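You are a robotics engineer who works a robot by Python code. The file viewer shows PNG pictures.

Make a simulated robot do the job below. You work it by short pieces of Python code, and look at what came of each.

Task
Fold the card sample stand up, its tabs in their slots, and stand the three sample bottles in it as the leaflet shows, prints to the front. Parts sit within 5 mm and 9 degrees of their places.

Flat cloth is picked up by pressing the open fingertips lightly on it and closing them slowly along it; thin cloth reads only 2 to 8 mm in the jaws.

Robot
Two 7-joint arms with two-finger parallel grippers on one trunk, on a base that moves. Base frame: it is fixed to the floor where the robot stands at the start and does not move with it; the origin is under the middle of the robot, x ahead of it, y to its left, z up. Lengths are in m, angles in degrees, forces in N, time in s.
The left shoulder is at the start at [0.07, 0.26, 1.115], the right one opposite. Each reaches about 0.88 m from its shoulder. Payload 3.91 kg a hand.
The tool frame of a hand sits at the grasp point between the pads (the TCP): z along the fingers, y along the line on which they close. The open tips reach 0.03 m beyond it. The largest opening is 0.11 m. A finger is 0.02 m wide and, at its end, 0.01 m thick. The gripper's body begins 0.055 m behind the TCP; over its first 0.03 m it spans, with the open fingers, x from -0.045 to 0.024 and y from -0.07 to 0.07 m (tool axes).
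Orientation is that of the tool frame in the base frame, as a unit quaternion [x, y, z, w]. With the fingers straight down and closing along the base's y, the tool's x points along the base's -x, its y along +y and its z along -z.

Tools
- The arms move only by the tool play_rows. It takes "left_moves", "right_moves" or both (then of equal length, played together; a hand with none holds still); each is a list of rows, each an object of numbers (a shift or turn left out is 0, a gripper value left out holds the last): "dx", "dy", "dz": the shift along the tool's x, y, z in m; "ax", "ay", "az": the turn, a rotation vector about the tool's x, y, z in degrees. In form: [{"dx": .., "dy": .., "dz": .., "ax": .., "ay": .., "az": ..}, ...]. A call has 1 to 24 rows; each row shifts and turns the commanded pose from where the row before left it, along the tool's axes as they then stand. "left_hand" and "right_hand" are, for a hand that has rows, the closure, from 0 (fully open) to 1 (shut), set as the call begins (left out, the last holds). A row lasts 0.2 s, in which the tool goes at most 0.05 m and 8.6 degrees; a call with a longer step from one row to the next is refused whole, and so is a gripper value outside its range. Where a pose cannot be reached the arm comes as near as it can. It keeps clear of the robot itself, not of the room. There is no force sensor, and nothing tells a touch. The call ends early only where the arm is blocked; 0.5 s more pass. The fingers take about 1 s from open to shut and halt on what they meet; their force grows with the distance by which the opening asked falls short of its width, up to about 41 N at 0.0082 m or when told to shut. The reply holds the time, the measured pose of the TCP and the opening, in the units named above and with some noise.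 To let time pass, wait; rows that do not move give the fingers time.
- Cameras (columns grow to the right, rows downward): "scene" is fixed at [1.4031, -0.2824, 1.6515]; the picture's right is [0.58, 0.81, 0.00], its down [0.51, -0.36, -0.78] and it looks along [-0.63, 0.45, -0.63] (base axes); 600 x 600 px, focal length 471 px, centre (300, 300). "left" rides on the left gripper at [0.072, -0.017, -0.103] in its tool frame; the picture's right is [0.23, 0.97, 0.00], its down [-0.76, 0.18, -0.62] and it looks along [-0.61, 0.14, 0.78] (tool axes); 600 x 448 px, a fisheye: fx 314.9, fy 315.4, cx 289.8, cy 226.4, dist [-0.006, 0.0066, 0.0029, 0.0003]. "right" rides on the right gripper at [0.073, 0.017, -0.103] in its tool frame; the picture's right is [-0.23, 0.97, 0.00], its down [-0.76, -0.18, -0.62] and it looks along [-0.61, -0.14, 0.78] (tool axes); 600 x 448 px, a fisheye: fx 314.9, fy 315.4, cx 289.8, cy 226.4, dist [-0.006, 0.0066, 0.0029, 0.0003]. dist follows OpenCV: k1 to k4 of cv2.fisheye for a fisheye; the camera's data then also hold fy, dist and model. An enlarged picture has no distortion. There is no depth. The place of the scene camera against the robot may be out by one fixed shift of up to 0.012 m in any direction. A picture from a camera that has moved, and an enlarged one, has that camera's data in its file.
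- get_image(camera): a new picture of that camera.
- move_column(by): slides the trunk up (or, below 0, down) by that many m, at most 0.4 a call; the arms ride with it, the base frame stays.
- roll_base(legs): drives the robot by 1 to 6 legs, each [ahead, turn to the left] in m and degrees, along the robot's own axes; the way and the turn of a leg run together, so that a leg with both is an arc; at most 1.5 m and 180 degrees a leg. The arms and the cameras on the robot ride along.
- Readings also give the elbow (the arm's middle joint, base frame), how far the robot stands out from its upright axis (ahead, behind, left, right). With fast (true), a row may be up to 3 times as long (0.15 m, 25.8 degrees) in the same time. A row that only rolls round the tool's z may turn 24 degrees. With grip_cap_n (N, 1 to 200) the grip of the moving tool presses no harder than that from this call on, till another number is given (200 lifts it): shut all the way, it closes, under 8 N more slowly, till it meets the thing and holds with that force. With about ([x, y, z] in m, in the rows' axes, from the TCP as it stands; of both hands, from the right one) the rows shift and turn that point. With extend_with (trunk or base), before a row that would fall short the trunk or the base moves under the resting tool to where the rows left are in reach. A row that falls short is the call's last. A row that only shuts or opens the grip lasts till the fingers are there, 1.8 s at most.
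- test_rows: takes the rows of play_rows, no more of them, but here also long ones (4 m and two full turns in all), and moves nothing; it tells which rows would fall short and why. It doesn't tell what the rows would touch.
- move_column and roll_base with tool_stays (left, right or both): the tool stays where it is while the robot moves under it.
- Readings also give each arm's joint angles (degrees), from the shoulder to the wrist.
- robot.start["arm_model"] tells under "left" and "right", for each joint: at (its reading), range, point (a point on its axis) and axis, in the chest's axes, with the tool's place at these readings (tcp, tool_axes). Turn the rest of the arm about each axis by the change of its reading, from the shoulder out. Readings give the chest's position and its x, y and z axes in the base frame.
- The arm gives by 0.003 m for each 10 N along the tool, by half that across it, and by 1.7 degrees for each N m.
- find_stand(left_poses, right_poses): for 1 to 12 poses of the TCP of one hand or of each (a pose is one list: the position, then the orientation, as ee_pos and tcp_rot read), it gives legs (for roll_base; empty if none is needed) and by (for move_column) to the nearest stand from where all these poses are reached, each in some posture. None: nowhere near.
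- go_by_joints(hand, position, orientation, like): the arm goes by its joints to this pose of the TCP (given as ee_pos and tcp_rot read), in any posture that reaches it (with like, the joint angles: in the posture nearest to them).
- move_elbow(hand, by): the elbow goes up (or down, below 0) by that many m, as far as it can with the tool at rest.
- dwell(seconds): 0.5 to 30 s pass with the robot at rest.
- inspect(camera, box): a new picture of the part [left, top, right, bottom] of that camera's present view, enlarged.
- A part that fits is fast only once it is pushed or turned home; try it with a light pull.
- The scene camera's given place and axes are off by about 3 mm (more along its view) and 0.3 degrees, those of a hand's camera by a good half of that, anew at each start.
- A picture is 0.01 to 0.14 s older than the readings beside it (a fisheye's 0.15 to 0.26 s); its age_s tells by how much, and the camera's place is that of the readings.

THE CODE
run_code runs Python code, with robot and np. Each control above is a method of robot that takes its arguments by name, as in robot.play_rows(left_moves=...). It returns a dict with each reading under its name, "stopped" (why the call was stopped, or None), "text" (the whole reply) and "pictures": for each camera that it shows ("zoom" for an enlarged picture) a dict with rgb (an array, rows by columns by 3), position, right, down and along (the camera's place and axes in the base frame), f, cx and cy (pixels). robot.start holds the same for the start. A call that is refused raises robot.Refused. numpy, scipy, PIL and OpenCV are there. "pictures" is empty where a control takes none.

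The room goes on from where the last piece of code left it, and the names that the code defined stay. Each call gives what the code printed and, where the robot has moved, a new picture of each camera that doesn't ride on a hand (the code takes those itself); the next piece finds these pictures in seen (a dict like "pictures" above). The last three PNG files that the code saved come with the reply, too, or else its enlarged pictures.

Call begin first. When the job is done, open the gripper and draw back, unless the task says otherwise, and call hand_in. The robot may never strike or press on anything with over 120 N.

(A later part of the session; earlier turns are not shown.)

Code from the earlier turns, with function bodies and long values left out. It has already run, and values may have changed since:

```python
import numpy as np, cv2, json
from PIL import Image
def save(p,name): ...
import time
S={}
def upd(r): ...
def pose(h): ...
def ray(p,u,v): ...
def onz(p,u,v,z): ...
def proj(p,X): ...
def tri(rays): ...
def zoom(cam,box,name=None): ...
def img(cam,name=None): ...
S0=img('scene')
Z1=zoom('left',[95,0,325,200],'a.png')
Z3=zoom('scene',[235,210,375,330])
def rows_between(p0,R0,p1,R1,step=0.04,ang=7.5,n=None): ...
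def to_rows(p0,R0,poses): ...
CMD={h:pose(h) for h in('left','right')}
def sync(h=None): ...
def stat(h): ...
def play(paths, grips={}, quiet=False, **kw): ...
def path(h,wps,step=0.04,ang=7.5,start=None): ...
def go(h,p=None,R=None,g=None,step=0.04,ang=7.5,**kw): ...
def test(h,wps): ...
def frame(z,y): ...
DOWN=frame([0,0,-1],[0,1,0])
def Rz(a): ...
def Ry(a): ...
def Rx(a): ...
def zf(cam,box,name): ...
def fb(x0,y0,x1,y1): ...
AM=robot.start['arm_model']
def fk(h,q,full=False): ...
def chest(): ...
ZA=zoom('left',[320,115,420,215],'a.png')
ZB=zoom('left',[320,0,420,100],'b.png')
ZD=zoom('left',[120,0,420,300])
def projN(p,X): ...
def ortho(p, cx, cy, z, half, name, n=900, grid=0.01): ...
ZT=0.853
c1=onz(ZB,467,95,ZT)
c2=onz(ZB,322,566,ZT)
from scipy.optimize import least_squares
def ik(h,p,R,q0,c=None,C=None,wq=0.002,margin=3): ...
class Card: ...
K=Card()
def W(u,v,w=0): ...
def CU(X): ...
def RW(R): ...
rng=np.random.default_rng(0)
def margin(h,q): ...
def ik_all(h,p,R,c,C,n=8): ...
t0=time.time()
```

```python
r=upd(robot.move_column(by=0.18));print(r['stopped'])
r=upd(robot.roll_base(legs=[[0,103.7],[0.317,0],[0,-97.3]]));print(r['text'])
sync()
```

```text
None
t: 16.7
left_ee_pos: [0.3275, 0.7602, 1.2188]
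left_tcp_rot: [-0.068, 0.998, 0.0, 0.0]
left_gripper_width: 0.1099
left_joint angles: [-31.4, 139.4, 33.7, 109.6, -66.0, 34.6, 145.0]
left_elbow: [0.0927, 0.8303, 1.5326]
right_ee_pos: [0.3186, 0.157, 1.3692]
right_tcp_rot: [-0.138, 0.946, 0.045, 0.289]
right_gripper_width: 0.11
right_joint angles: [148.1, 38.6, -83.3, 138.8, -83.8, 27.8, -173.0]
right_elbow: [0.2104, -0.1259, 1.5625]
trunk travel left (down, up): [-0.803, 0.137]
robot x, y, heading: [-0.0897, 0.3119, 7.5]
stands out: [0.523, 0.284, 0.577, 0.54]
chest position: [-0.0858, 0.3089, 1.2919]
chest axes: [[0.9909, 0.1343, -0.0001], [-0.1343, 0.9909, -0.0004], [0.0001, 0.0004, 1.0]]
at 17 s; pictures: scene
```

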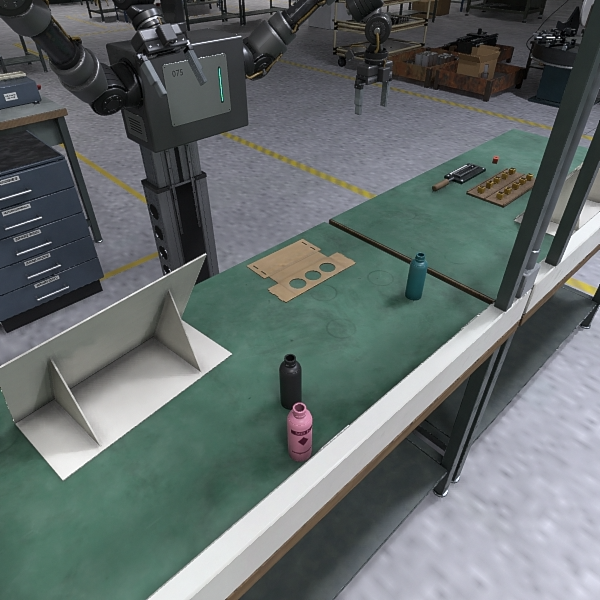

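```python
FLIP=Rz(180)*DOWN
def gj(h,p,R,like):
    r=upd(robot.go_by_joints(hand=h,position=[float(x) for x in p],orientation=[float(x) for x in R.as_quat()],like=[float(x) for x in like]))
    CMD[h]=(np.array(p,float),R)
    if r['stopped']: print(r['text'])
    stat(h)
c,C=chest()
pl=W(-0.03,0.22,0.27);pr=W(-0.05,-0.17,0.32)
ql=ik('left',pl,RW(FLIP),[85,5,-116,67,-63,5,-26]);qr=ik('right',pr,RW(FLIP),[85,5,116,67,-63,5,26]);print(ql,qr)
print(ik_all('right',pr,RW(FLIP),c,C,6))
```

```text
(array([ 121.9768,   23.7473, -123.6658,  104.7408,  -63.7539,   23.2299,
        -13.6094]), np.float64(9.167253590401242e-07), np.float64(0.000768606850279856)) (array([101.8824, -20.    , 144.    ,  36.6786, -81.    , 112.    ,
       -81.2606]), np.float64(0.14306834748184635), np.float64(28.15456538133259))
[array([ 129.13  ,   22.0731, -121.7253,  109.7136,  -63.4652,   28.7464,
         -4.4287])]
at 17 s; pictures: none, as the robot has not moved
```

```python
gj('right',pr,RW(FLIP),[129,22,-122,110,-63,29,-4])
gj('left',pl,RW(FLIP),ql[0])
Lp=img('left','a.png');Rp=img('right','b.png')
```

```text
right p [0.4292 0.1946 1.1731] err mm [0.5387 0.614  0.1   ] rot err [ 0.  -0.1  0. ] w 0.11 j [129.7, 21.9, -122.6, 109.8, -62.6, 28.9, -4.3] t 20.4
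left p [0.4049 0.5838 1.1231] err mm [-0.1638  0.0151  0.1   ] rot err [-0.1 -0.   0. ] w 0.1099 j [120.0, 24.6, -120.5, 104.2, -66.7, 22.2, -14.5] t 26.0
at 26 s; pictures: scene, a.png, b.png
```

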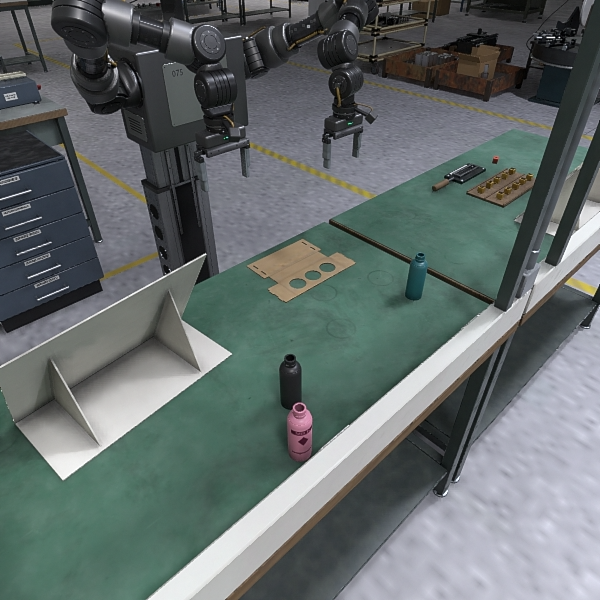

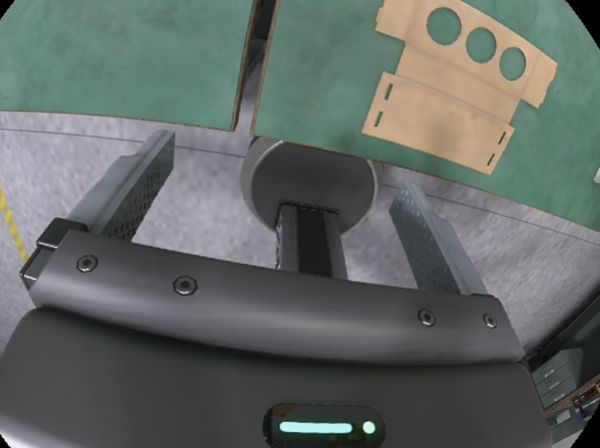

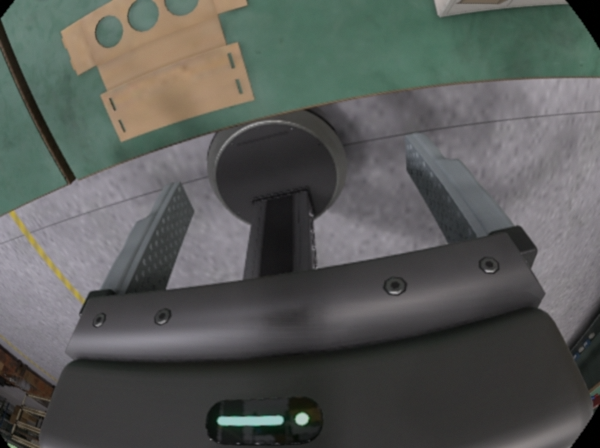

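```python
go('left',None,Rz(-48)*CMD['left'][1])
Sp=img('scene')
u,v=proj(Sp,pose('left')[0]);zoom('scene',[u-35,v-40,u+35,v+30],'a.png')
go('left',None,RW(FLIP))
ZL=zoom('left',[350,0,560,210],'b.png');ZR=zoom('right',[55,0,265,210],'c.png')
```

```text
left p [0.4051 0.5837 1.1234] err mm [ 0.0362 -0.0849  0.4   ] rot err [-0.1  0.1 -0.3] w 0.1099 j [122.9, 23.0, -125.7, 104.6, -61.7, 24.0, -61.5] t 27.8
left p [0.4035 0.5839 1.1232] err mm [-1.5638  0.1151  0.2   ] rot err [-0.2  0.2  0.3] w 0.1099 j [120.1, 24.6, -120.6, 104.3, -66.6, 22.4, -14.1] t 29.6
at 30 s; pictures: scene, a.png, b.png, c.png
```

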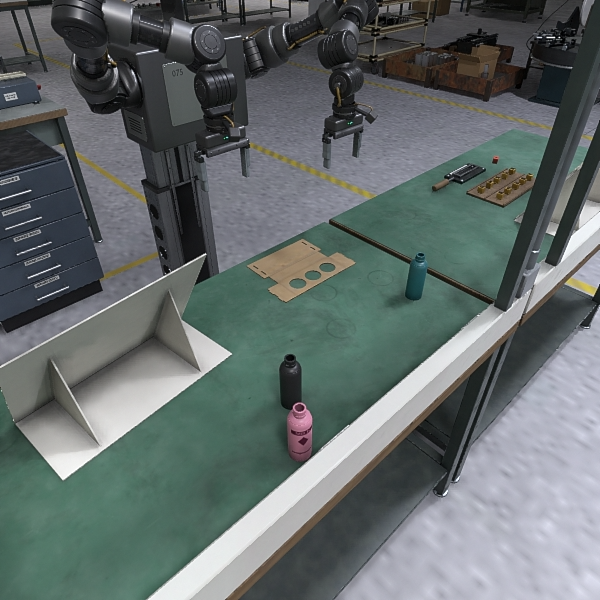

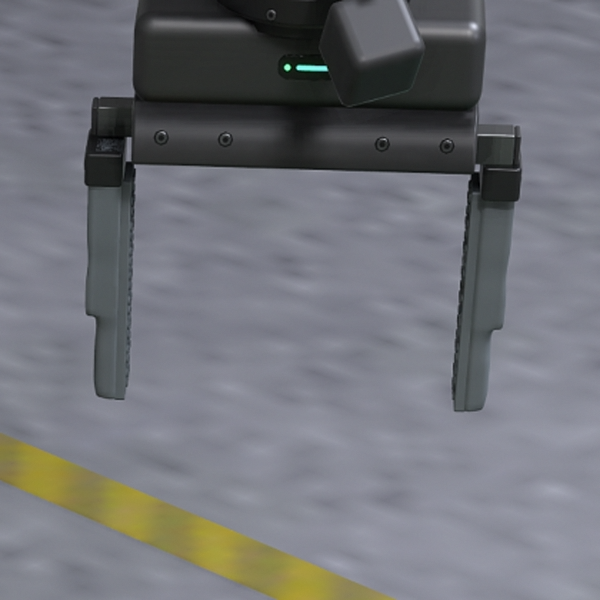

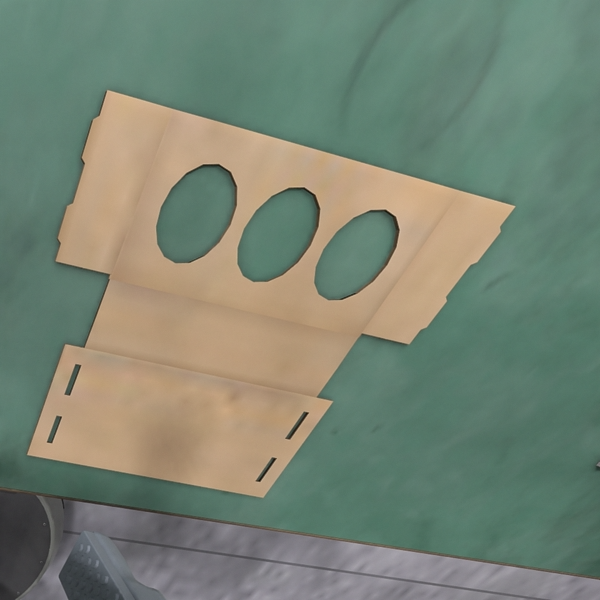

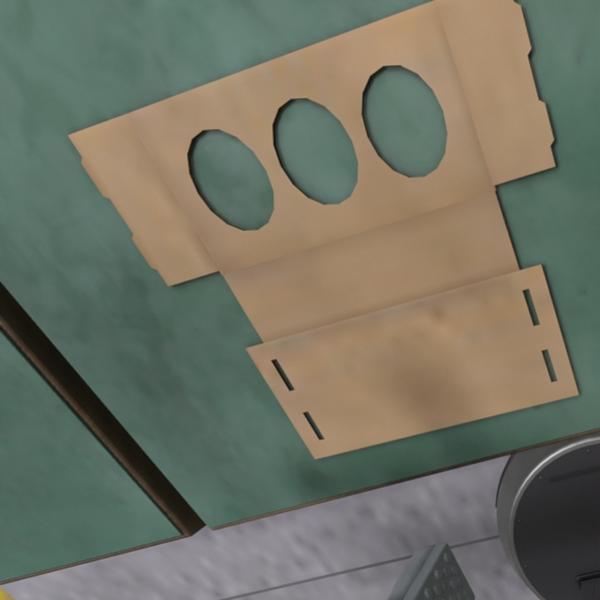

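```python
for a,b in [((107,91),(68,135)),((56,262),(169,286)),((410,344),(555,167)),((333,402),(542,264)),((265,497),(579,395)),((27,455),(317,459)),((64,344),(246,348))]:
    X,e=tri([ray(ZL,*a),ray(ZR,*b)]);print(CU(X)*1000,np.round(e[0]*1000,1),CU(onz(ZL,*a,ZT))[:2]*1000,CU(onz(ZR,*b,ZT))[:2]*1000)
print(CU(onz(ZL,516,206,ZT))*1000)
for uv in [(215,526),(598,428)]: print('edge',CU(onz(ZR,*uv,0.85))*1000)
```

```text
[129.2873 143.3467 -10.5458] 2.4 [129.229  145.7877] [124.265  134.9078]
[ 49.4712 139.4396  -6.3997] 2.1 [ 51.3803 141.009 ] [ 46.9807 134.5753]
[  56.9741 -137.6484   -3.0196] 10.2 [  66.9502 -135.1595] [  46.6086 -138.1675]
[  10.9348 -114.0106   -1.4547] 8.7 [  19.726  -112.3539] [   2.2931 -114.1105]
[ -71.372  -114.9896    5.2093] 9.0 [ -63.4426 -118.1225] [ -81.9458 -113.4467]
[-79.5364 108.54    -0.9477] 2.4 [-76.7743 108.9419] [-81.7256 108.4859]
[  4.7954 112.9603  -5.1737] 2.6 [  7.8829 114.6185] [  2.3953 109.5721]
[ 144.7593 -130.4891    0.    ]
edge [-116.5511  235.3717   -3.    ]
edge [-109.798  -120.1537   -3.    ]
at 30 s; pictures: none, as the robot has not moved
```

```python
def dw(s=0.6): return upd(robot.dwell(seconds=s))
dw(0.8)
ZL=zoom('left',[350,0,560,210],'b.png');ZR=zoom('right',[55,0,265,210],'c.png')
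stat('left');stat('right')
```

```text
left p [0.4035 0.5838 1.1233] err mm [-1.5638  0.0151  0.3   ] rot err [-0.2 -0.  -0.1] w 0.1099 j [120.2, 24.6, -120.7, 104.3, -66.5, 22.4, -14.3] t 30.4
right p [0.4293 0.1945 1.1728] err mm [ 0.6387  0.514  -0.2   ] rot err [ 0.  -0.1  0.1] w 0.11 j [129.6, 21.8, -122.9, 110.0, -62.1, 28.7, -4.2] t 30.4
at 30 s; pictures: scene, b.png, c.png
```

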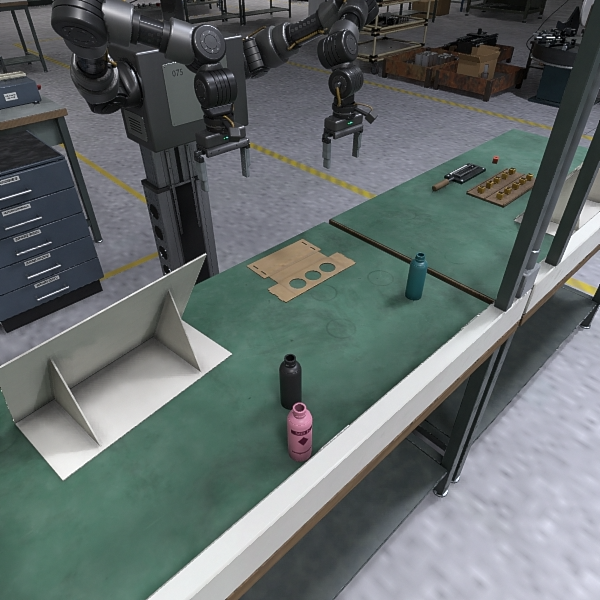

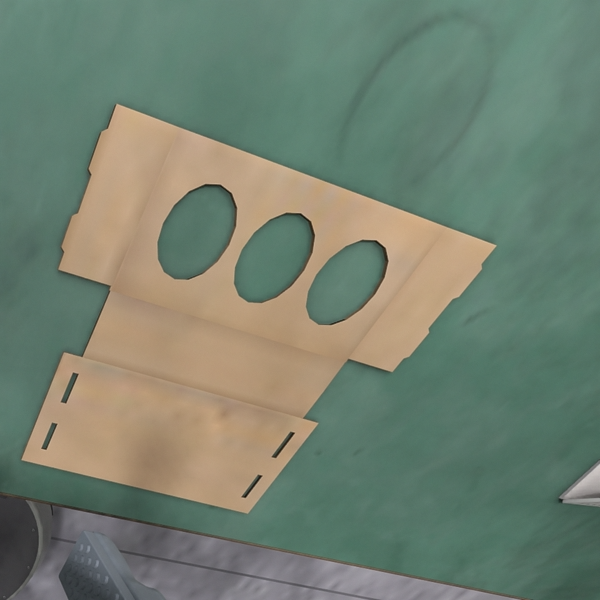

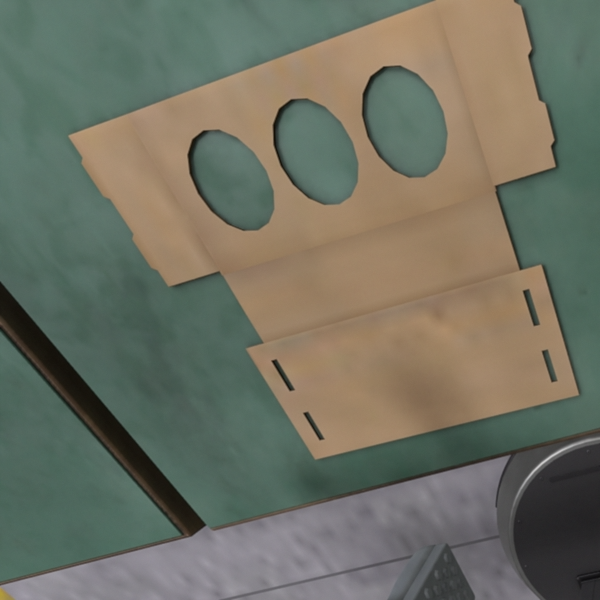

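```python
for a,b in [((117,104),(68,135)),((58,270),(169,286)),((392,372),(555,167)),((319,423),(542,264)),((248,513),(579,395)),((22,460),(317,459)),((64,352),(246,348))]:
    X,e=tri([ray(ZL,*a),ray(ZR,*b)]);print(CU(X)*1000,np.round(e[0]*1000,1),CU(onz(ZL,*a,ZT))[:2]*1000,CU(onz(ZR,*b,ZT))[:2]*1000)
print(CU(onz(ZL,496,246,ZT))*1000)
for i in range(3): go('left')
for d in [(0,0,-.03),(0,.02,0),(0,-.02,0),(.02,0,0),(-.02,0,0)]:
    go('left',CMD['left'][0]+np.array(d))
```

```text
[125.9524 136.0774  -1.3109] 1.4 [127.0495 136.3259] [124.2292 134.8603]
[ 47.769  136.1476  -2.1506] 0.7 [ 48.429  136.6849] [ 46.9318 134.522 ]
[  47.3409 -138.5       1.8706] 0.9 [  48.2715 -140.4591] [  46.5593 -138.2586]
[   2.8383 -114.4463    1.2457] 0.5 [   3.259  -115.6136] [   2.2397 -114.2001]
[ -81.2641 -113.8213    1.3768] 0.4 [ -81.2989 -115.0459] [ -82.0045 -113.5375]
[-82.2842 109.9681  -2.2345] 0.0 [-81.5069 110.7167] [-81.7894 108.4191]
[  2.8275 110.6929  -1.7718] 0.6 [  3.5706 111.2688] [  2.3403 109.5111]
[ 126.3116 -140.546     0.    ]
left p [0.4035 0.5838 1.1234] err mm [-1.5638  0.0151  0.4   ] rot err [-0.2 -0.  -0.1] w 0.1099 j [120.2, 24.6, -120.7, 104.3, -66.5, 22.4, -14.3] t 30.7
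left p [0.4035 0.5838 1.1234] err mm [-1.5638  0.0151  0.4   ] rot err [-0.2 -0.  -0.1] w 0.1099 j [120.2, 24.6, -120.7, 104.3, -66.5, 22.4, -14.3] t 31.0
left p [0.4035 0.5838 1.1233] err mm [-1.5638  0.0151  0.3   ] rot err [-0.2 -0.  -0.1] w 0.1099 j [120.2, 24.6, -120.7, 104.3, -66.5, 22.4, -14.3] t 31.3
left p [0.4037 0.5842 1.0943] err mm [-1.3638  0.4151  1.3   ] rot err [-0.2  0.1  0. ] w 0.1099 j [116.7, 24.7, -121.4, 104.4, -65.1, 18.9, -14.2] t 32.2
left p [0.4058 0.6038 1.0939] err mm [0.7362 0.0151 0.9   ] rot err [-0.2 -0.  -0.1] w 0.1099 j [117.1, 26.9, -122.3, 104.2, -65.4, 18.8, -16.8] t 33.0
left p [0.4058 0.5827 1.0952] err mm [ 0.7362 -1.0849  2.2   ] rot err [-0.2 -0.   0. ] w 0.1099 j [117.6, 24.1, -122.1, 104.3, -64.4, 19.6, -13.8] t 34.4
left p [0.4256 0.5834 1.0942] err mm [ 0.5362 -0.3849  1.2   ] rot err [-0.2  0.1 -0.1] w 0.1099 j [116.7, 22.4, -122.8, 99.1, -64.5, 21.1, -17.0] t 35.3
left p [0.4042 0.5832 1.0939] err mm [-0.8638 -0.5849  0.9   ] rot err [-0.2 -0.   0. ] w 0.1099 j [117.3, 24.5, -121.6, 104.8, -64.8, 19.1, -13.6] t 36.1
at 36 s; pictures: scene
```

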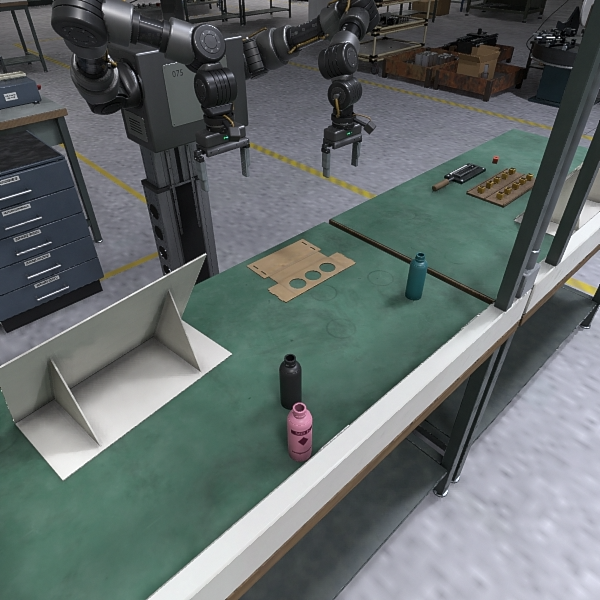

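```python
K.O=W(0.003,-0.0017)
def tcp_for(X,R,off): return np.array(X)-R.apply(off)
def tp(h,off):
    p,R=pose(h);return p+R.apply(off)
def G(w): return float(np.clip(1-w/0.11,0,1))
RH=RW(Rx(25)*Rz(-90)*FLIP); offH=[0.01,0,0.03]
wL=0.066; RP=RW(Rx(-5)*FLIP); offP=[0,-wL/2,0.03]
pH=tcp_for(W(0.064,-0.029,0.03),RH,offH); pP=tcp_for(W(0.068,0.150,0.03),RP,offP)
up=np.array([0,0,0.1])
print(test('right',[(pH+up,RH),(pH,RH)]));print(test('left',[(pP+up,RP),(pP,RP)]))
play({'right':path('right',[(pH+up,RH),(pH,RH)]),'left':path('left',[(pP+up,RP),(pP,RP)])},{'right':1,'left':G(wL)})
dw()
Lp=img('left','a.png');Rp=img('right','b.png')
```

```text
every row is in reach
every row is in reach
right p [0.5296 0.3415 0.9122] err mm [-0.2076 -0.3668 -2.2154] rot err [0.1 0.1 0.1] w 0.0002 j [84.5, 12.1, -111.0, 66.5, -45.7, 16.6, 61.4] t 39.7
left p [0.5183 0.4912 0.9165] err mm [ 1.5003 -2.5189  0.738 ] rot err [-0.1  0.2  0. ] w 0.0661 j [92.6, 2.7, -127.9, 61.7, -52.0, 21.7, -25.8] t 39.7
at 40 s; pictures: scene, a.png, b.png
```

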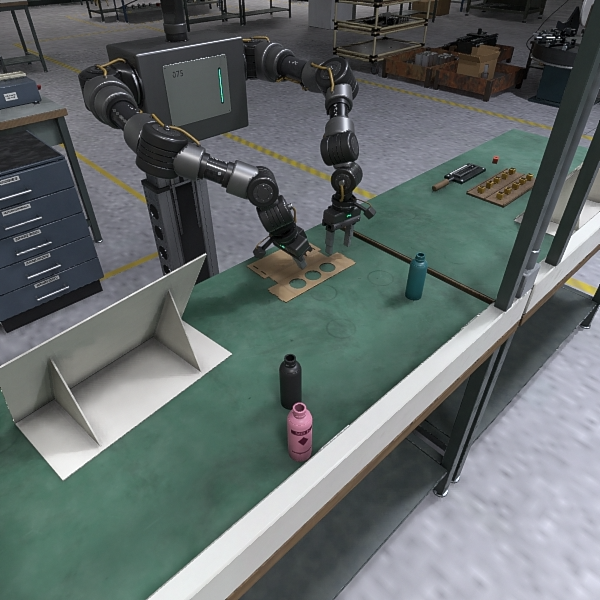

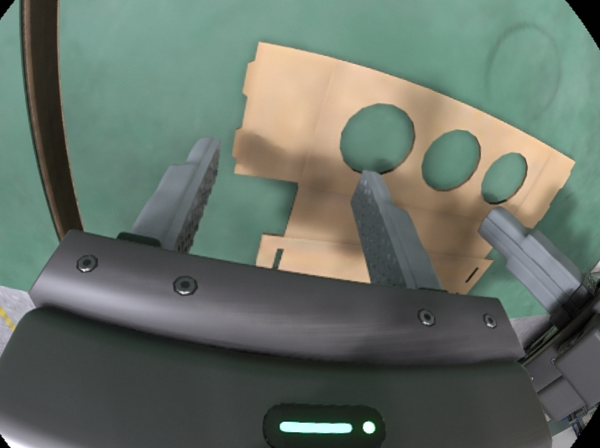

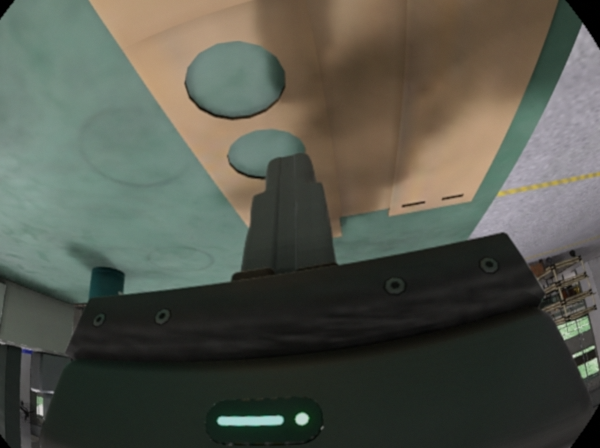

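```python
def mv(h,d,g=None,step=0.02,quiet=True,**kw):
    return go(h,CMD[h][0]+Rz(K.psi).apply(np.array(d,float)),None,g,step=step,quiet=quiet,**kw)
def rep(h,off,tag=''):
    print(tag,h,'meas',(CU(tp(h,off))*1000).round(1),'cmd',(CU(CMD[h][0]+CMD[h][1].apply(off))*1000).round(1),'rot',np.degrees(Rz(-K.psi).apply((pose(h)[1]*CMD[h][1].inv()).as_rotvec())).round(1),'w',S[h+'_gripper_width'])
print(CU(onz(Lp,260,41,ZT))*1000,CU(onz(Lp,235,173,ZT))*1000,CU(onz(Lp,576,161,ZT))*1000)
mv('right',[0,0,-0.022]);rep('right',offH)
for i in range(9):
    mv('right',[0,0,-0.001]);rep('right',offH)
    if i>2 and CU(tp('right',offH))[2]-CU(CMD['right'][0]+CMD['right'][1].apply(offH))[2]>0.001: break
```

```text
[123.37   140.1833   0.    ] [ 43.5754 140.5598   0.    ] [ 123.2393 -141.3876    0.    ]
 right meas [ 65.8 -28.5   6.3] cmd [ 64. -29.   8.] rot [0.1 0.1 0.1] w 0.0002
 right meas [ 64.9 -29.2   6.8] cmd [ 64. -29.   7.] rot [ 0.1 -0.   0.1] w 0.0002
 right meas [ 65.2 -29.2   6.8] cmd [ 64. -29.   6.] rot [ 0.1 -0.   0.1] w 0.0002
 right meas [ 63.4 -27.8   5.9] cmd [ 64. -29.   5.] rot [ 0.1 -0.   0.1] w 0.0002
 right meas [ 63.8 -28.9   3.9] cmd [ 64. -29.   4.] rot [ 0.1 -0.   0.1] w 0.0002
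 right meas [ 63.4 -29.5   1.9] cmd [ 64. -29.   3.] rot [ 0.1 -0.   0.1] w 0.0002
 right meas [ 63.4 -29.3   1.9] cmd [ 64. -29.   2.] rot [ 0.1 -0.   0.1] w 0.0002
 right meas [ 63.3 -28.9   1.2] cmd [ 64. -29.   1.] rot [ 0.1 -0.   0.1] w 0.0002
 right meas [ 64.1 -28.4  -0. ] cmd [ 64. -29.   0.] rot [ 0.1 -0.   0.1] w 0.0002
 right meas [ 64.4 -28.4  -0.2] cmd [ 64. -29.  -1.] rot [ 0.1 -0.   0.1] w 0.0002
at 45 s; pictures: scene
```

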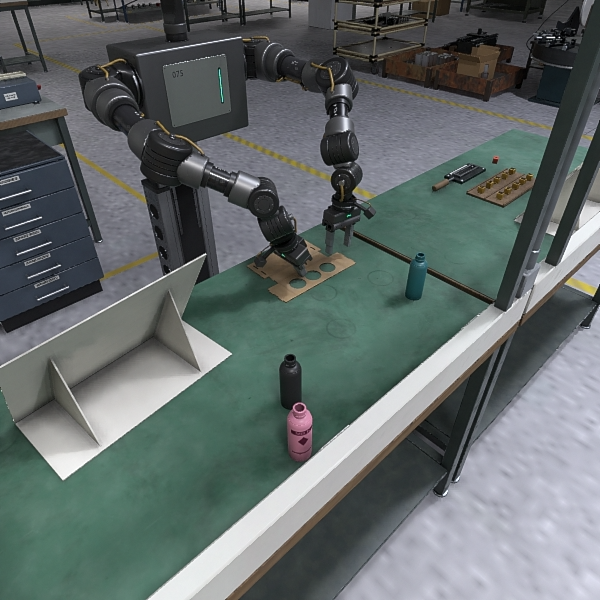

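```python
for i in range(3):
    mv('right',[0,0,-0.001]);rep('right',offH)
mv('left',[0,0,-0.027]);rep('left',offP)
for i in range(9):
    mv('left',[0,0,-0.001]);rep('left',offP)
    if CU(tp('left',offP))[2]<-0.0015: break
dw()
Lp=img('left','a.png')
```

```text
right meas [ 64.3 -28.4  -0.3] cmd [ 64. -29.  -2.] rot [ 0.1 -0.   0.1] w 0.0002
 right meas [ 64.3 -28.5  -0.3] cmd [ 64. -29.  -3.] rot [ 0.  -0.1  0.1] w 0.0002
 right meas [ 64.3 -28.5  -0.4] cmd [ 64. -29.  -4.] rot [ 0.1 -0.1  0.2] w 0.0002
 left meas [ 68.9 150.2   3.2] cmd [ 68. 150.   3.] rot [-0.   0.2  0. ] w 0.0661
 left meas [ 67.6 148.7   3.1] cmd [ 68. 150.   2.] rot [-0.1  0.1  0. ] w 0.0661
 left meas [ 68.7 150.1   0.6] cmd [ 68. 150.   1.] rot [-0.   0.2 -0.1] w 0.0661
 left meas [ 69.2 149.5   0.2] cmd [ 68. 150.   0.] rot [-0.   0.2 -0.1] w 0.0661
 left meas [ 69.8 151.3  -1.4] cmd [ 68. 150.  -1.] rot [-0.   0.  -0.1] w 0.0661
 left meas [ 68.2 149.   -2.2] cmd [ 68. 150.  -2.] rot [-0.1  0.1  0. ] w 0.0661
at 51 s; pictures: scene, a.png
```

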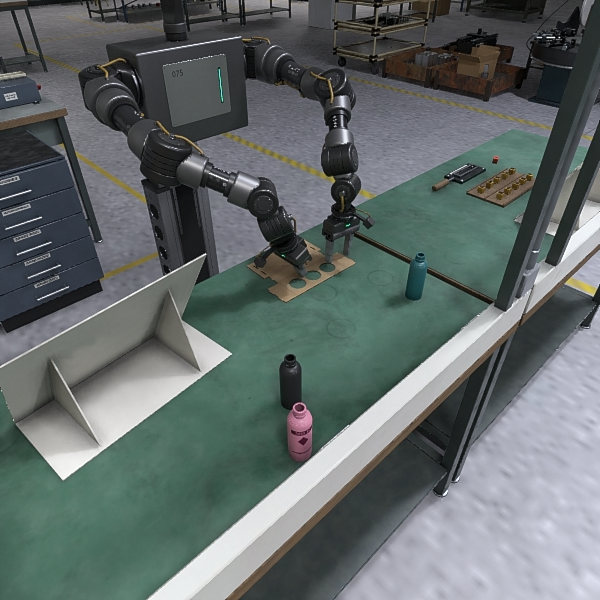

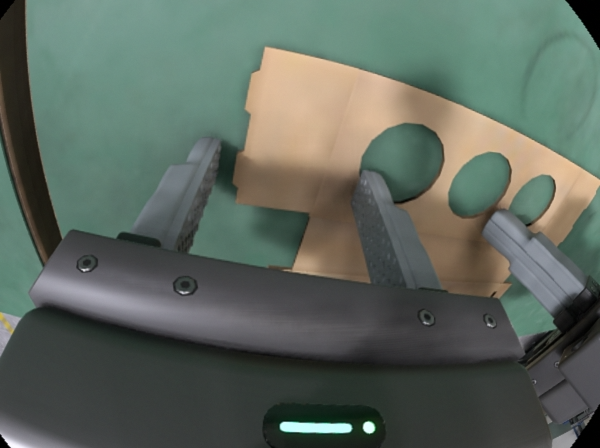

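```python
mv('left',[0,-0.004,-0.001]);rep('left',offP)
for i in range(5):
    mv('left',[0,-0.001,0]);rep('left',offP)
dw()
rep('right',offH)
zoom('left',[170,40,400,270],'a.png')
```

```text
left meas [ 67.3 146.6  -1.4] cmd [ 68. 146.  -3.] rot [0.1 0.  0. ] w 0.0662
 left meas [ 67.2 146.6  -1.3] cmd [ 68. 145.  -3.] rot [0.3 0.1 0. ] w 0.0663
 left meas [ 67.9 144.6  -1.6] cmd [ 68. 144.  -3.] rot [0.3 0.1 0. ] w 0.0663
 left meas [ 68.7 144.6  -1.5] cmd [ 68. 143.  -3.] rot [0.3 0.1 0. ] w 0.0663
 left meas [ 68.7 144.5  -1.5] cmd [ 68. 142.  -3.] rot [0.3 0.1 0. ] w 0.0664
 left meas [ 68.2 142.3  -2.8] cmd [ 68. 141.  -3.] rot [0.3 0.1 0. ] w 0.0663
 right meas [ 64.2 -28.5  -0.4] cmd [ 64. -29.  -4.] rot [ 0.1 -0.2  0. ] w 0.0002
at 54 s; pictures: scene, a.png
```

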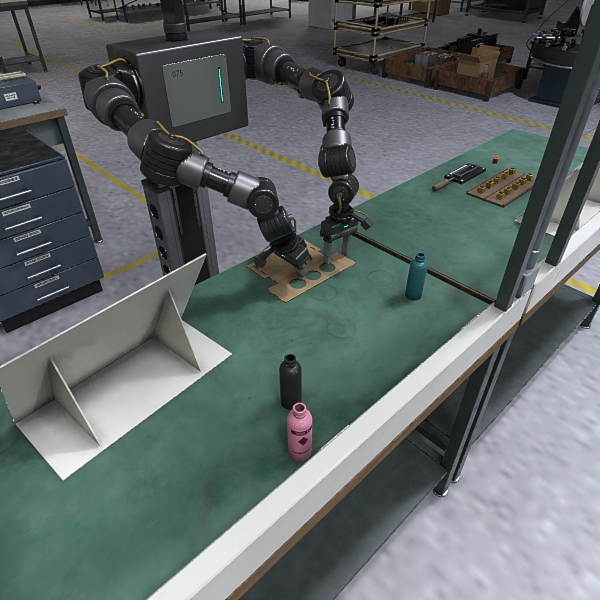

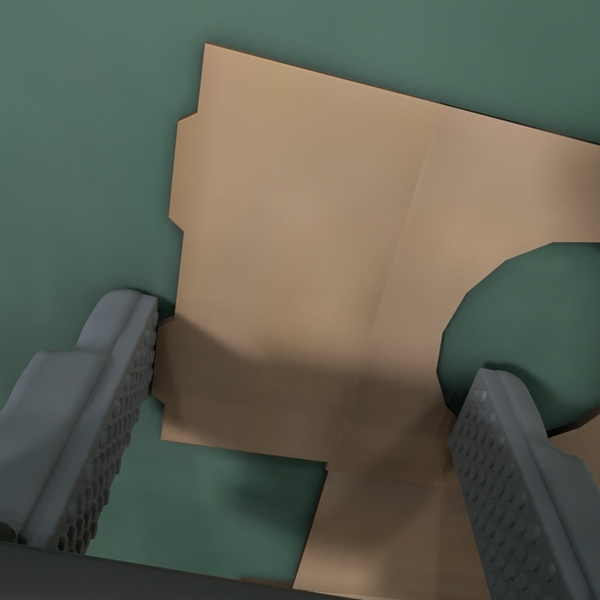

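```python
def arc(h,sgn,u,R,off,ths,r,w0=-0.003,v0=0.0985):
    return [(tcp_for(W(u,sgn*(v0+r*np.cos(np.radians(t))),w0+r*np.sin(np.radians(t))),R,off),R) for t in ths]
play({'left':arc('left',1,0.068,RP,offP,[0,0,2,4,7,10,13,16,20],0.0412)},quiet=True)
dw();rep('left',offP);rep('right',offH)
zoom('left',[170,40,400,270],'a.png');zoom('scene',[290,215,370,295],'b.png')
```

```text
left meas [ 67.1 138.4  10.8] cmd [ 68.  137.2  11.1] rot [-0.   0.2  0. ] w 0.0662
 right meas [ 63.5 -27.1   0.1] cmd [ 64. -29.  -4.] rot [ 0.  -0.1  0.1] w 0.0002
at 58 s; pictures: scene, a.png, b.png
```

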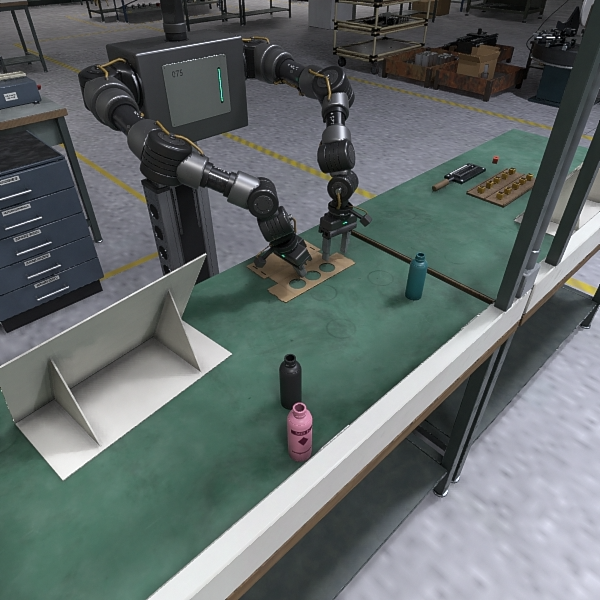

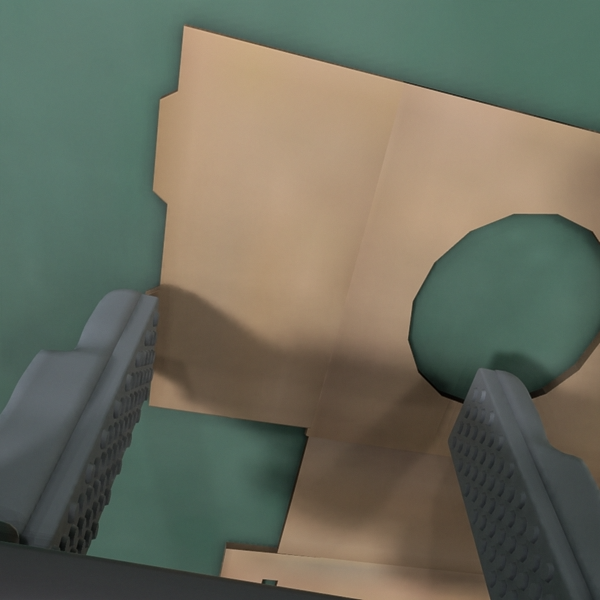

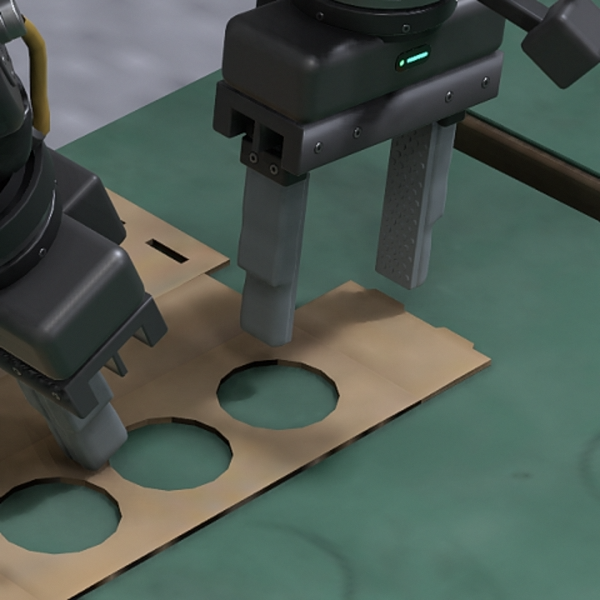

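```python
Z=zoom('left',[170,40,400,270])
for uv in [(184,26),(160,99),(153,189),(150,405),(307,429),(400,83),(226,548)]: print(uv,CU(onz(Z,*uv,ZT))*1000)
def overlay(p,pts,name,segs=[]):
    im=p['rgb'].copy()
    for a,b in segs:
        cv2.line(im,tuple((proj(p,a)*16).astype(int).tolist()),tuple((proj(p,b)*16).astype(int).tolist()),(0,255,255),1,cv2.LINE_AA,4)
    for X in pts:
        cv2.circle(im,tuple((proj(p,X)*16).astype(int).tolist()),40,(255,0,0),1,cv2.LINE_AA,4)
    Image.fromarray(im).save(name)
def fingersegs(h):
    w=S[h+'_gripper_width']/2;out=[]
    for s in(-1,1):
        q=[tp(h,[x,s*y,0.03]) for x,y in[(-.01,w),(.01,w),(.01,w+.01),(-.01,w+.01)]]
        out+=[(q[i],q[(i+1)%4]) for i in range(4)]
        out+=[(tp(h,[x,s*w,0.03]),tp(h,[x,s*w,0.0])) for x in(-.01,.01)]
    return out
overlay(Z,[],'a.png',fingersegs('left'))
zoom('scene',[322,240,362,280],'b.png')
```

```text
(184, 26) [123.6784 139.9921   0.    ]
(160, 99) [111.5669 143.0457   0.    ]
(153, 189) [ 95.5099 143.0058   0.    ]
(150, 405) [ 45.0655 139.6256   0.    ]
(307, 429) [ 44.7304 100.1022   0.    ]
(400, 83) [123.596  100.0778   0.    ]
(226, 548) [ -0.213  114.2939   0.    ]
at 58 s; pictures: a.png, b.png
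```

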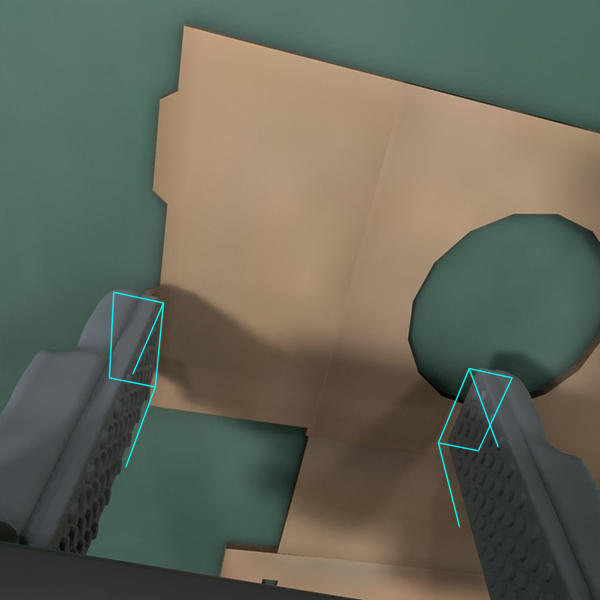

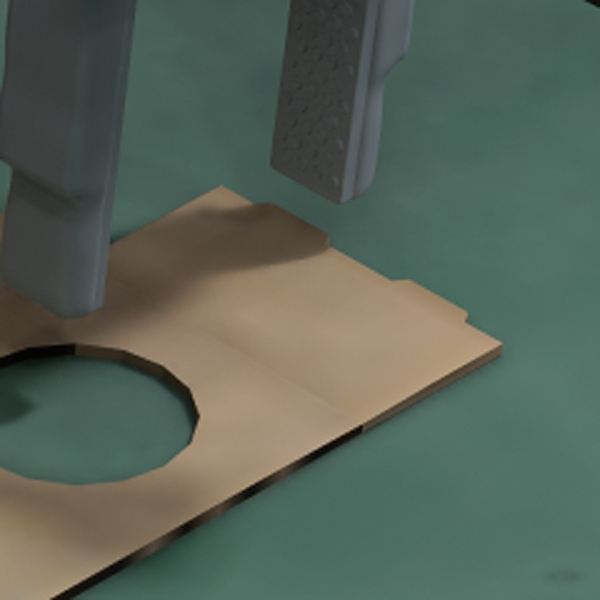

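```python
play({'left':path('left',[(tcp_for(W(0.068,0.149,0.01),RP,offP),RP),(tcp_for(W(0.068,0.149,-0.003),RP,offP),RP),(tcp_for(W(0.068,0.143,-0.0035),RP,offP),RP)],step=0.004)},quiet=True);rep('left',offP)
for i in range(6):
    mv('left',[0,-0.001,0]);rep('left',offP)
dw();rep('left',offP);rep('right',offH)
Z=zoom('left',[170,40,400,270],'a.png');zoom('scene',[322,240,362,280],'b.png')
```

```text
left meas [ 68.  145.   -2.5] cmd [ 68.  143.   -3.5] rot [ 0.4 -0.1  0.1] w 0.0663
 left meas [ 68.4 143.4  -1.4] cmd [ 68.  142.   -3.5] rot [0.3 0.1 0. ] w 0.0663
 left meas [ 68.4 143.2  -1.4] cmd [ 68.  141.   -3.5] rot [ 0.4  0.1 -0.1] w 0.0667
 left meas [ 67.7 142.9  -0.7] cmd [ 68.  140.   -3.5] rot [0.5 0.1 0. ] w 0.0668
 left meas [ 68.4 142.1  -2.2] cmd [ 68.  139.   -3.5] rot [ 0.6 -0.1  0. ] w 0.0667
 left meas [ 68.4 141.4  -1.5] cmd [ 68.  138.   -3.5] rot [0.6 0.  0.1] w 0.0667
 left meas [ 68.4 141.4  -1.6] cmd [ 68.  137.   -3.5] rot [0.6 0.  0.1] w 0.0667
 left meas [ 68.4 141.4  -1.6] cmd [ 68.  137.   -3.5] rot [0.6 0.  0.1] w 0.0667
 right meas [ 63.5 -27.    0.1] cmd [ 64. -29.  -4.] rot [ 0.1 -0.2  0. ] w 0.0002
at 63 s; pictures: scene, a.png, b.png
```

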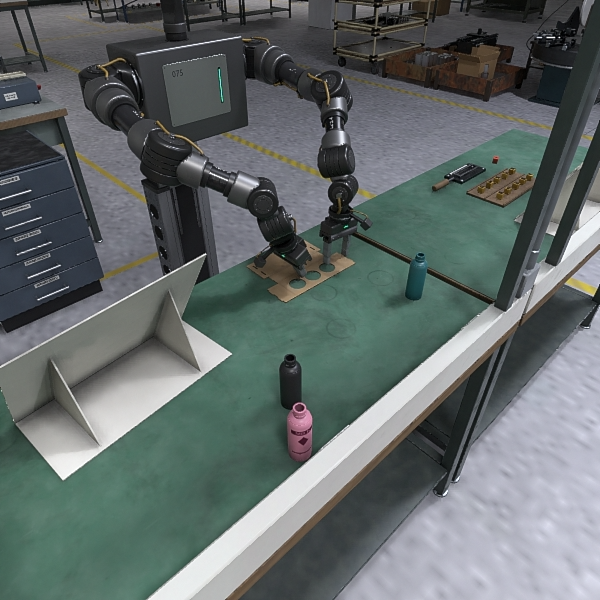

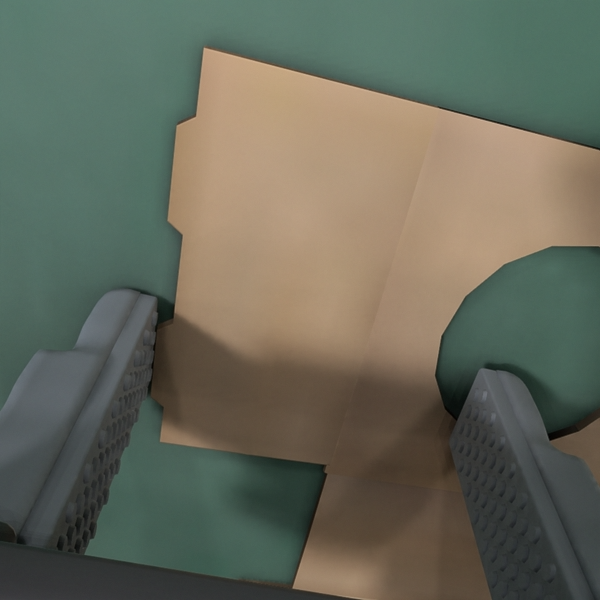

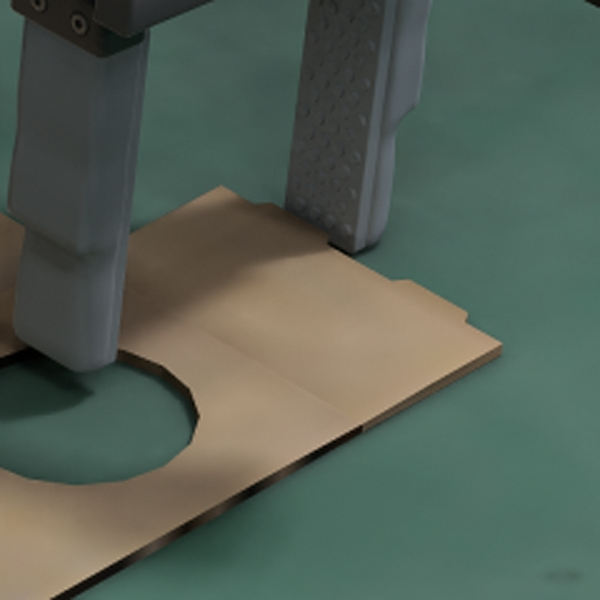

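```python
for th in [4,8,12,17]:
    play({'left':arc('left',1,0.068,RP,offP,[th-2,th],0.038,w0=-0.0035)},quiet=True);rep('left',offP,th)
dw();rep('left',offP);rep('right',offH)
Z=zoom('left',[170,40,400,270],'a.png');zoom('scene',[322,240,362,280],'b.png')
```

```text
4 left meas [ 68.  140.4  -2.2] cmd [ 68.  136.4  -0.8] rot [ 0.4  0.3 -0.1] w 0.0668
8 left meas [ 67.2 140.    1.6] cmd [ 68.  136.1   1.8] rot [ 0.4  0.3 -0.1] w 0.0669
12 left meas [ 68.3 139.    3.7] cmd [ 68.  135.7   4.4] rot [0.4 0.3 0. ] w 0.0669
17 left meas [ 68.  137.6   8.3] cmd [ 68.  134.8   7.6] rot [0.4 0.3 0. ] w 0.0669
 left meas [ 68.1 137.7   8.3] cmd [ 68.  134.8   7.6] rot [0.4 0.3 0. ] w 0.0669
 right meas [ 64.7 -28.9  -0.6] cmd [ 64. -29.  -4.] rot [-0.1 -0.2 -0. ] w 0.0002
at 66 s; pictures: scene, a.png, b.png
```

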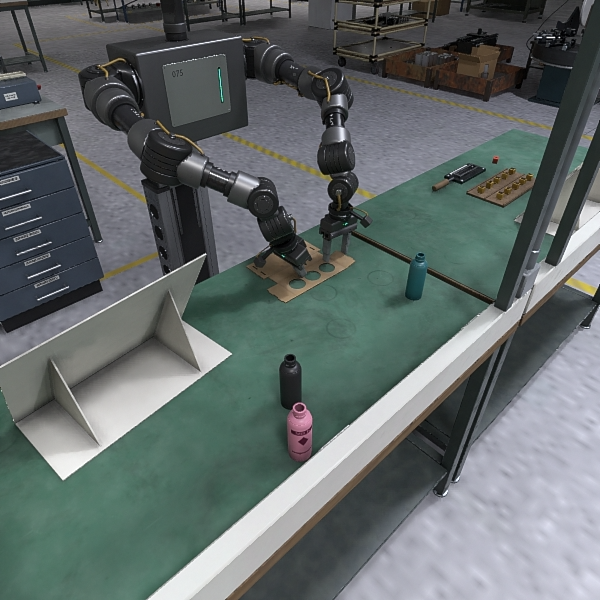

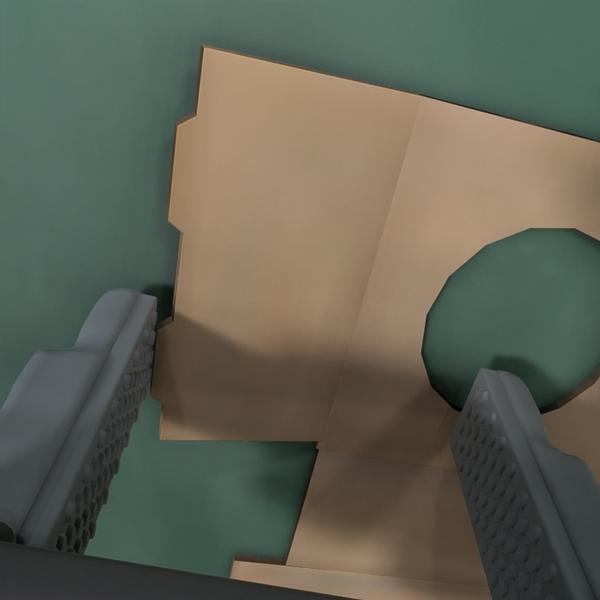

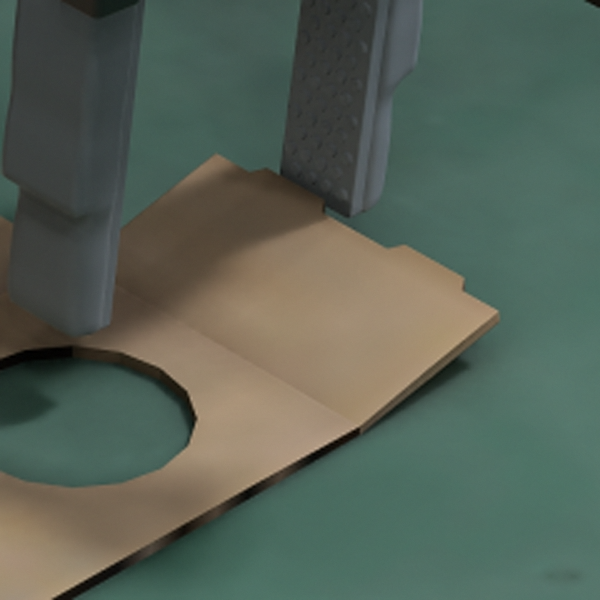

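```python
play({'left':arc('left',1,0.068,RP,offP,np.arange(20,61,4),0.0375,w0=-0.0035)},quiet=True)
dw();rep('left',offP);rep('right',offH)
Z=zoom('left',[170,40,400,270],'a.png');zoom('scene',[315,232,365,282],'b.png')
```

```text
left meas [ 68.5 117.5  29.1] cmd [ 68.  117.3  29. ] rot [ 0.1  0.  -0.1] w 0.066
 right meas [ 64.7 -28.7  -0.6] cmd [ 64. -29.  -4.] rot [ 0.  -0.1  0.1] w 0.0002
at 70 s; pictures: scene, a.png, b.png
```

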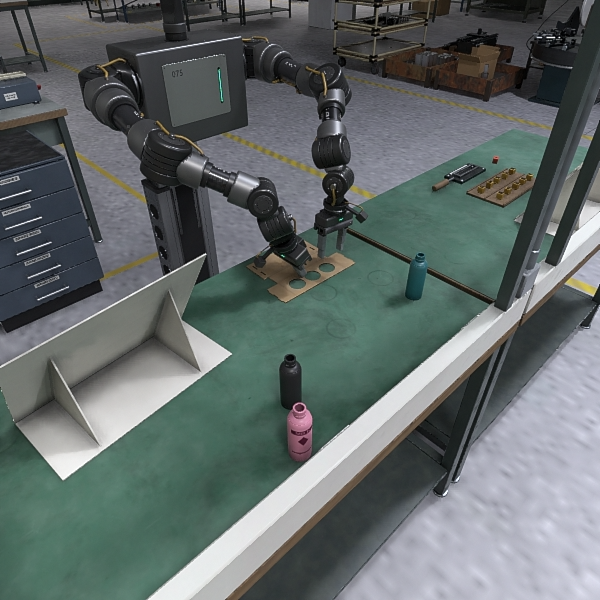

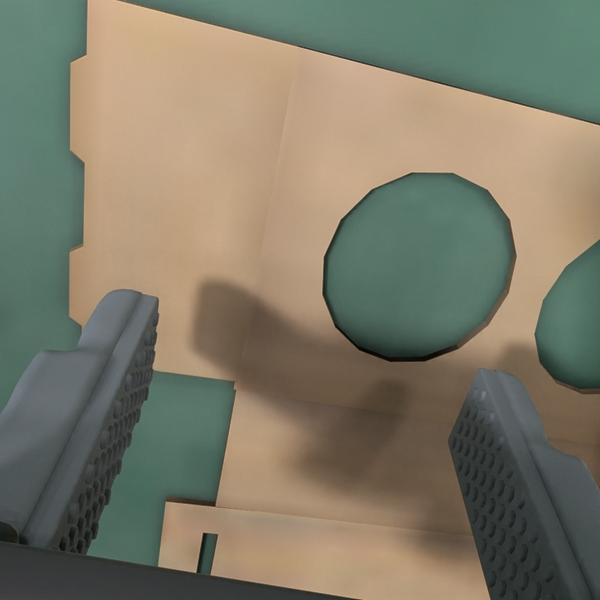

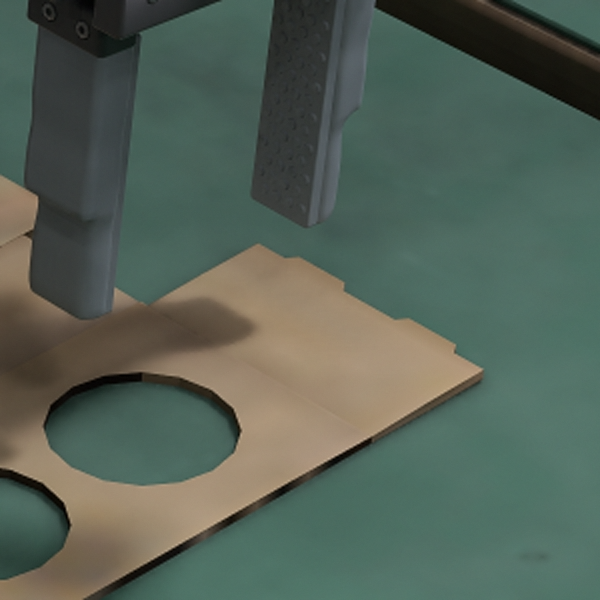

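```python
wL=0.080; RP=RW(FLIP); offP=[0,-wL/2,0.03]; uP=0.091
mv('right',[0,0,-0.0015])
go('left',tcp_for(W(uP,0.149,0.025),RP,offP),RP,G(wL),step=0.015,quiet=True)
dw();Z=zoom('left',[150,20,420,290])
mv('left',[0,0,-0.024],step=0.008);rep('left',offP)
mv('left',[0,-0.002,-0.004],step=0.002);rep('left',offP)
for i in range(4):
    mv('left',[0,-0.002,0],step=0.001);rep('left',offP)
dw();rep('right',offH)
Z=zoom('left',[150,20,420,290],'a.png');zoom('scene',[322,240,362,280],'b.png')
```

```text
left meas [ 92.  149.7   0.9] cmd [ 91. 149.   1.] rot [ 0.1 -0.   0.1] w 0.0801
 left meas [ 89.9 147.9  -3. ] cmd [ 91. 147.  -3.] rot [ 0.1 -0.   0.1] w 0.0801
 left meas [ 90.5 146.1  -2.9] cmd [ 91. 145.  -3.] rot [0.  0.  0.1] w 0.0801
 left meas [ 91.8 142.9  -2.5] cmd [ 91. 143.  -3.] rot [ 0.1 -0.   0. ] w 0.0801
 left meas [ 91.9 140.5  -2.6] cmd [ 91. 141.  -3.] rot [0. 0. 0.] w 0.08
 left meas [ 92.  140.9  -3.5] cmd [ 91. 139.  -3.] rot [ 0.1 -0.   0.1] w 0.0802
 right meas [ 64.7 -28.8  -0.6] cmd [ 64.  -29.   -5.5] rot [ 0.  -0.3  0. ] w 0.0002
at 78 s; pictures: scene, a.png, b.png
```

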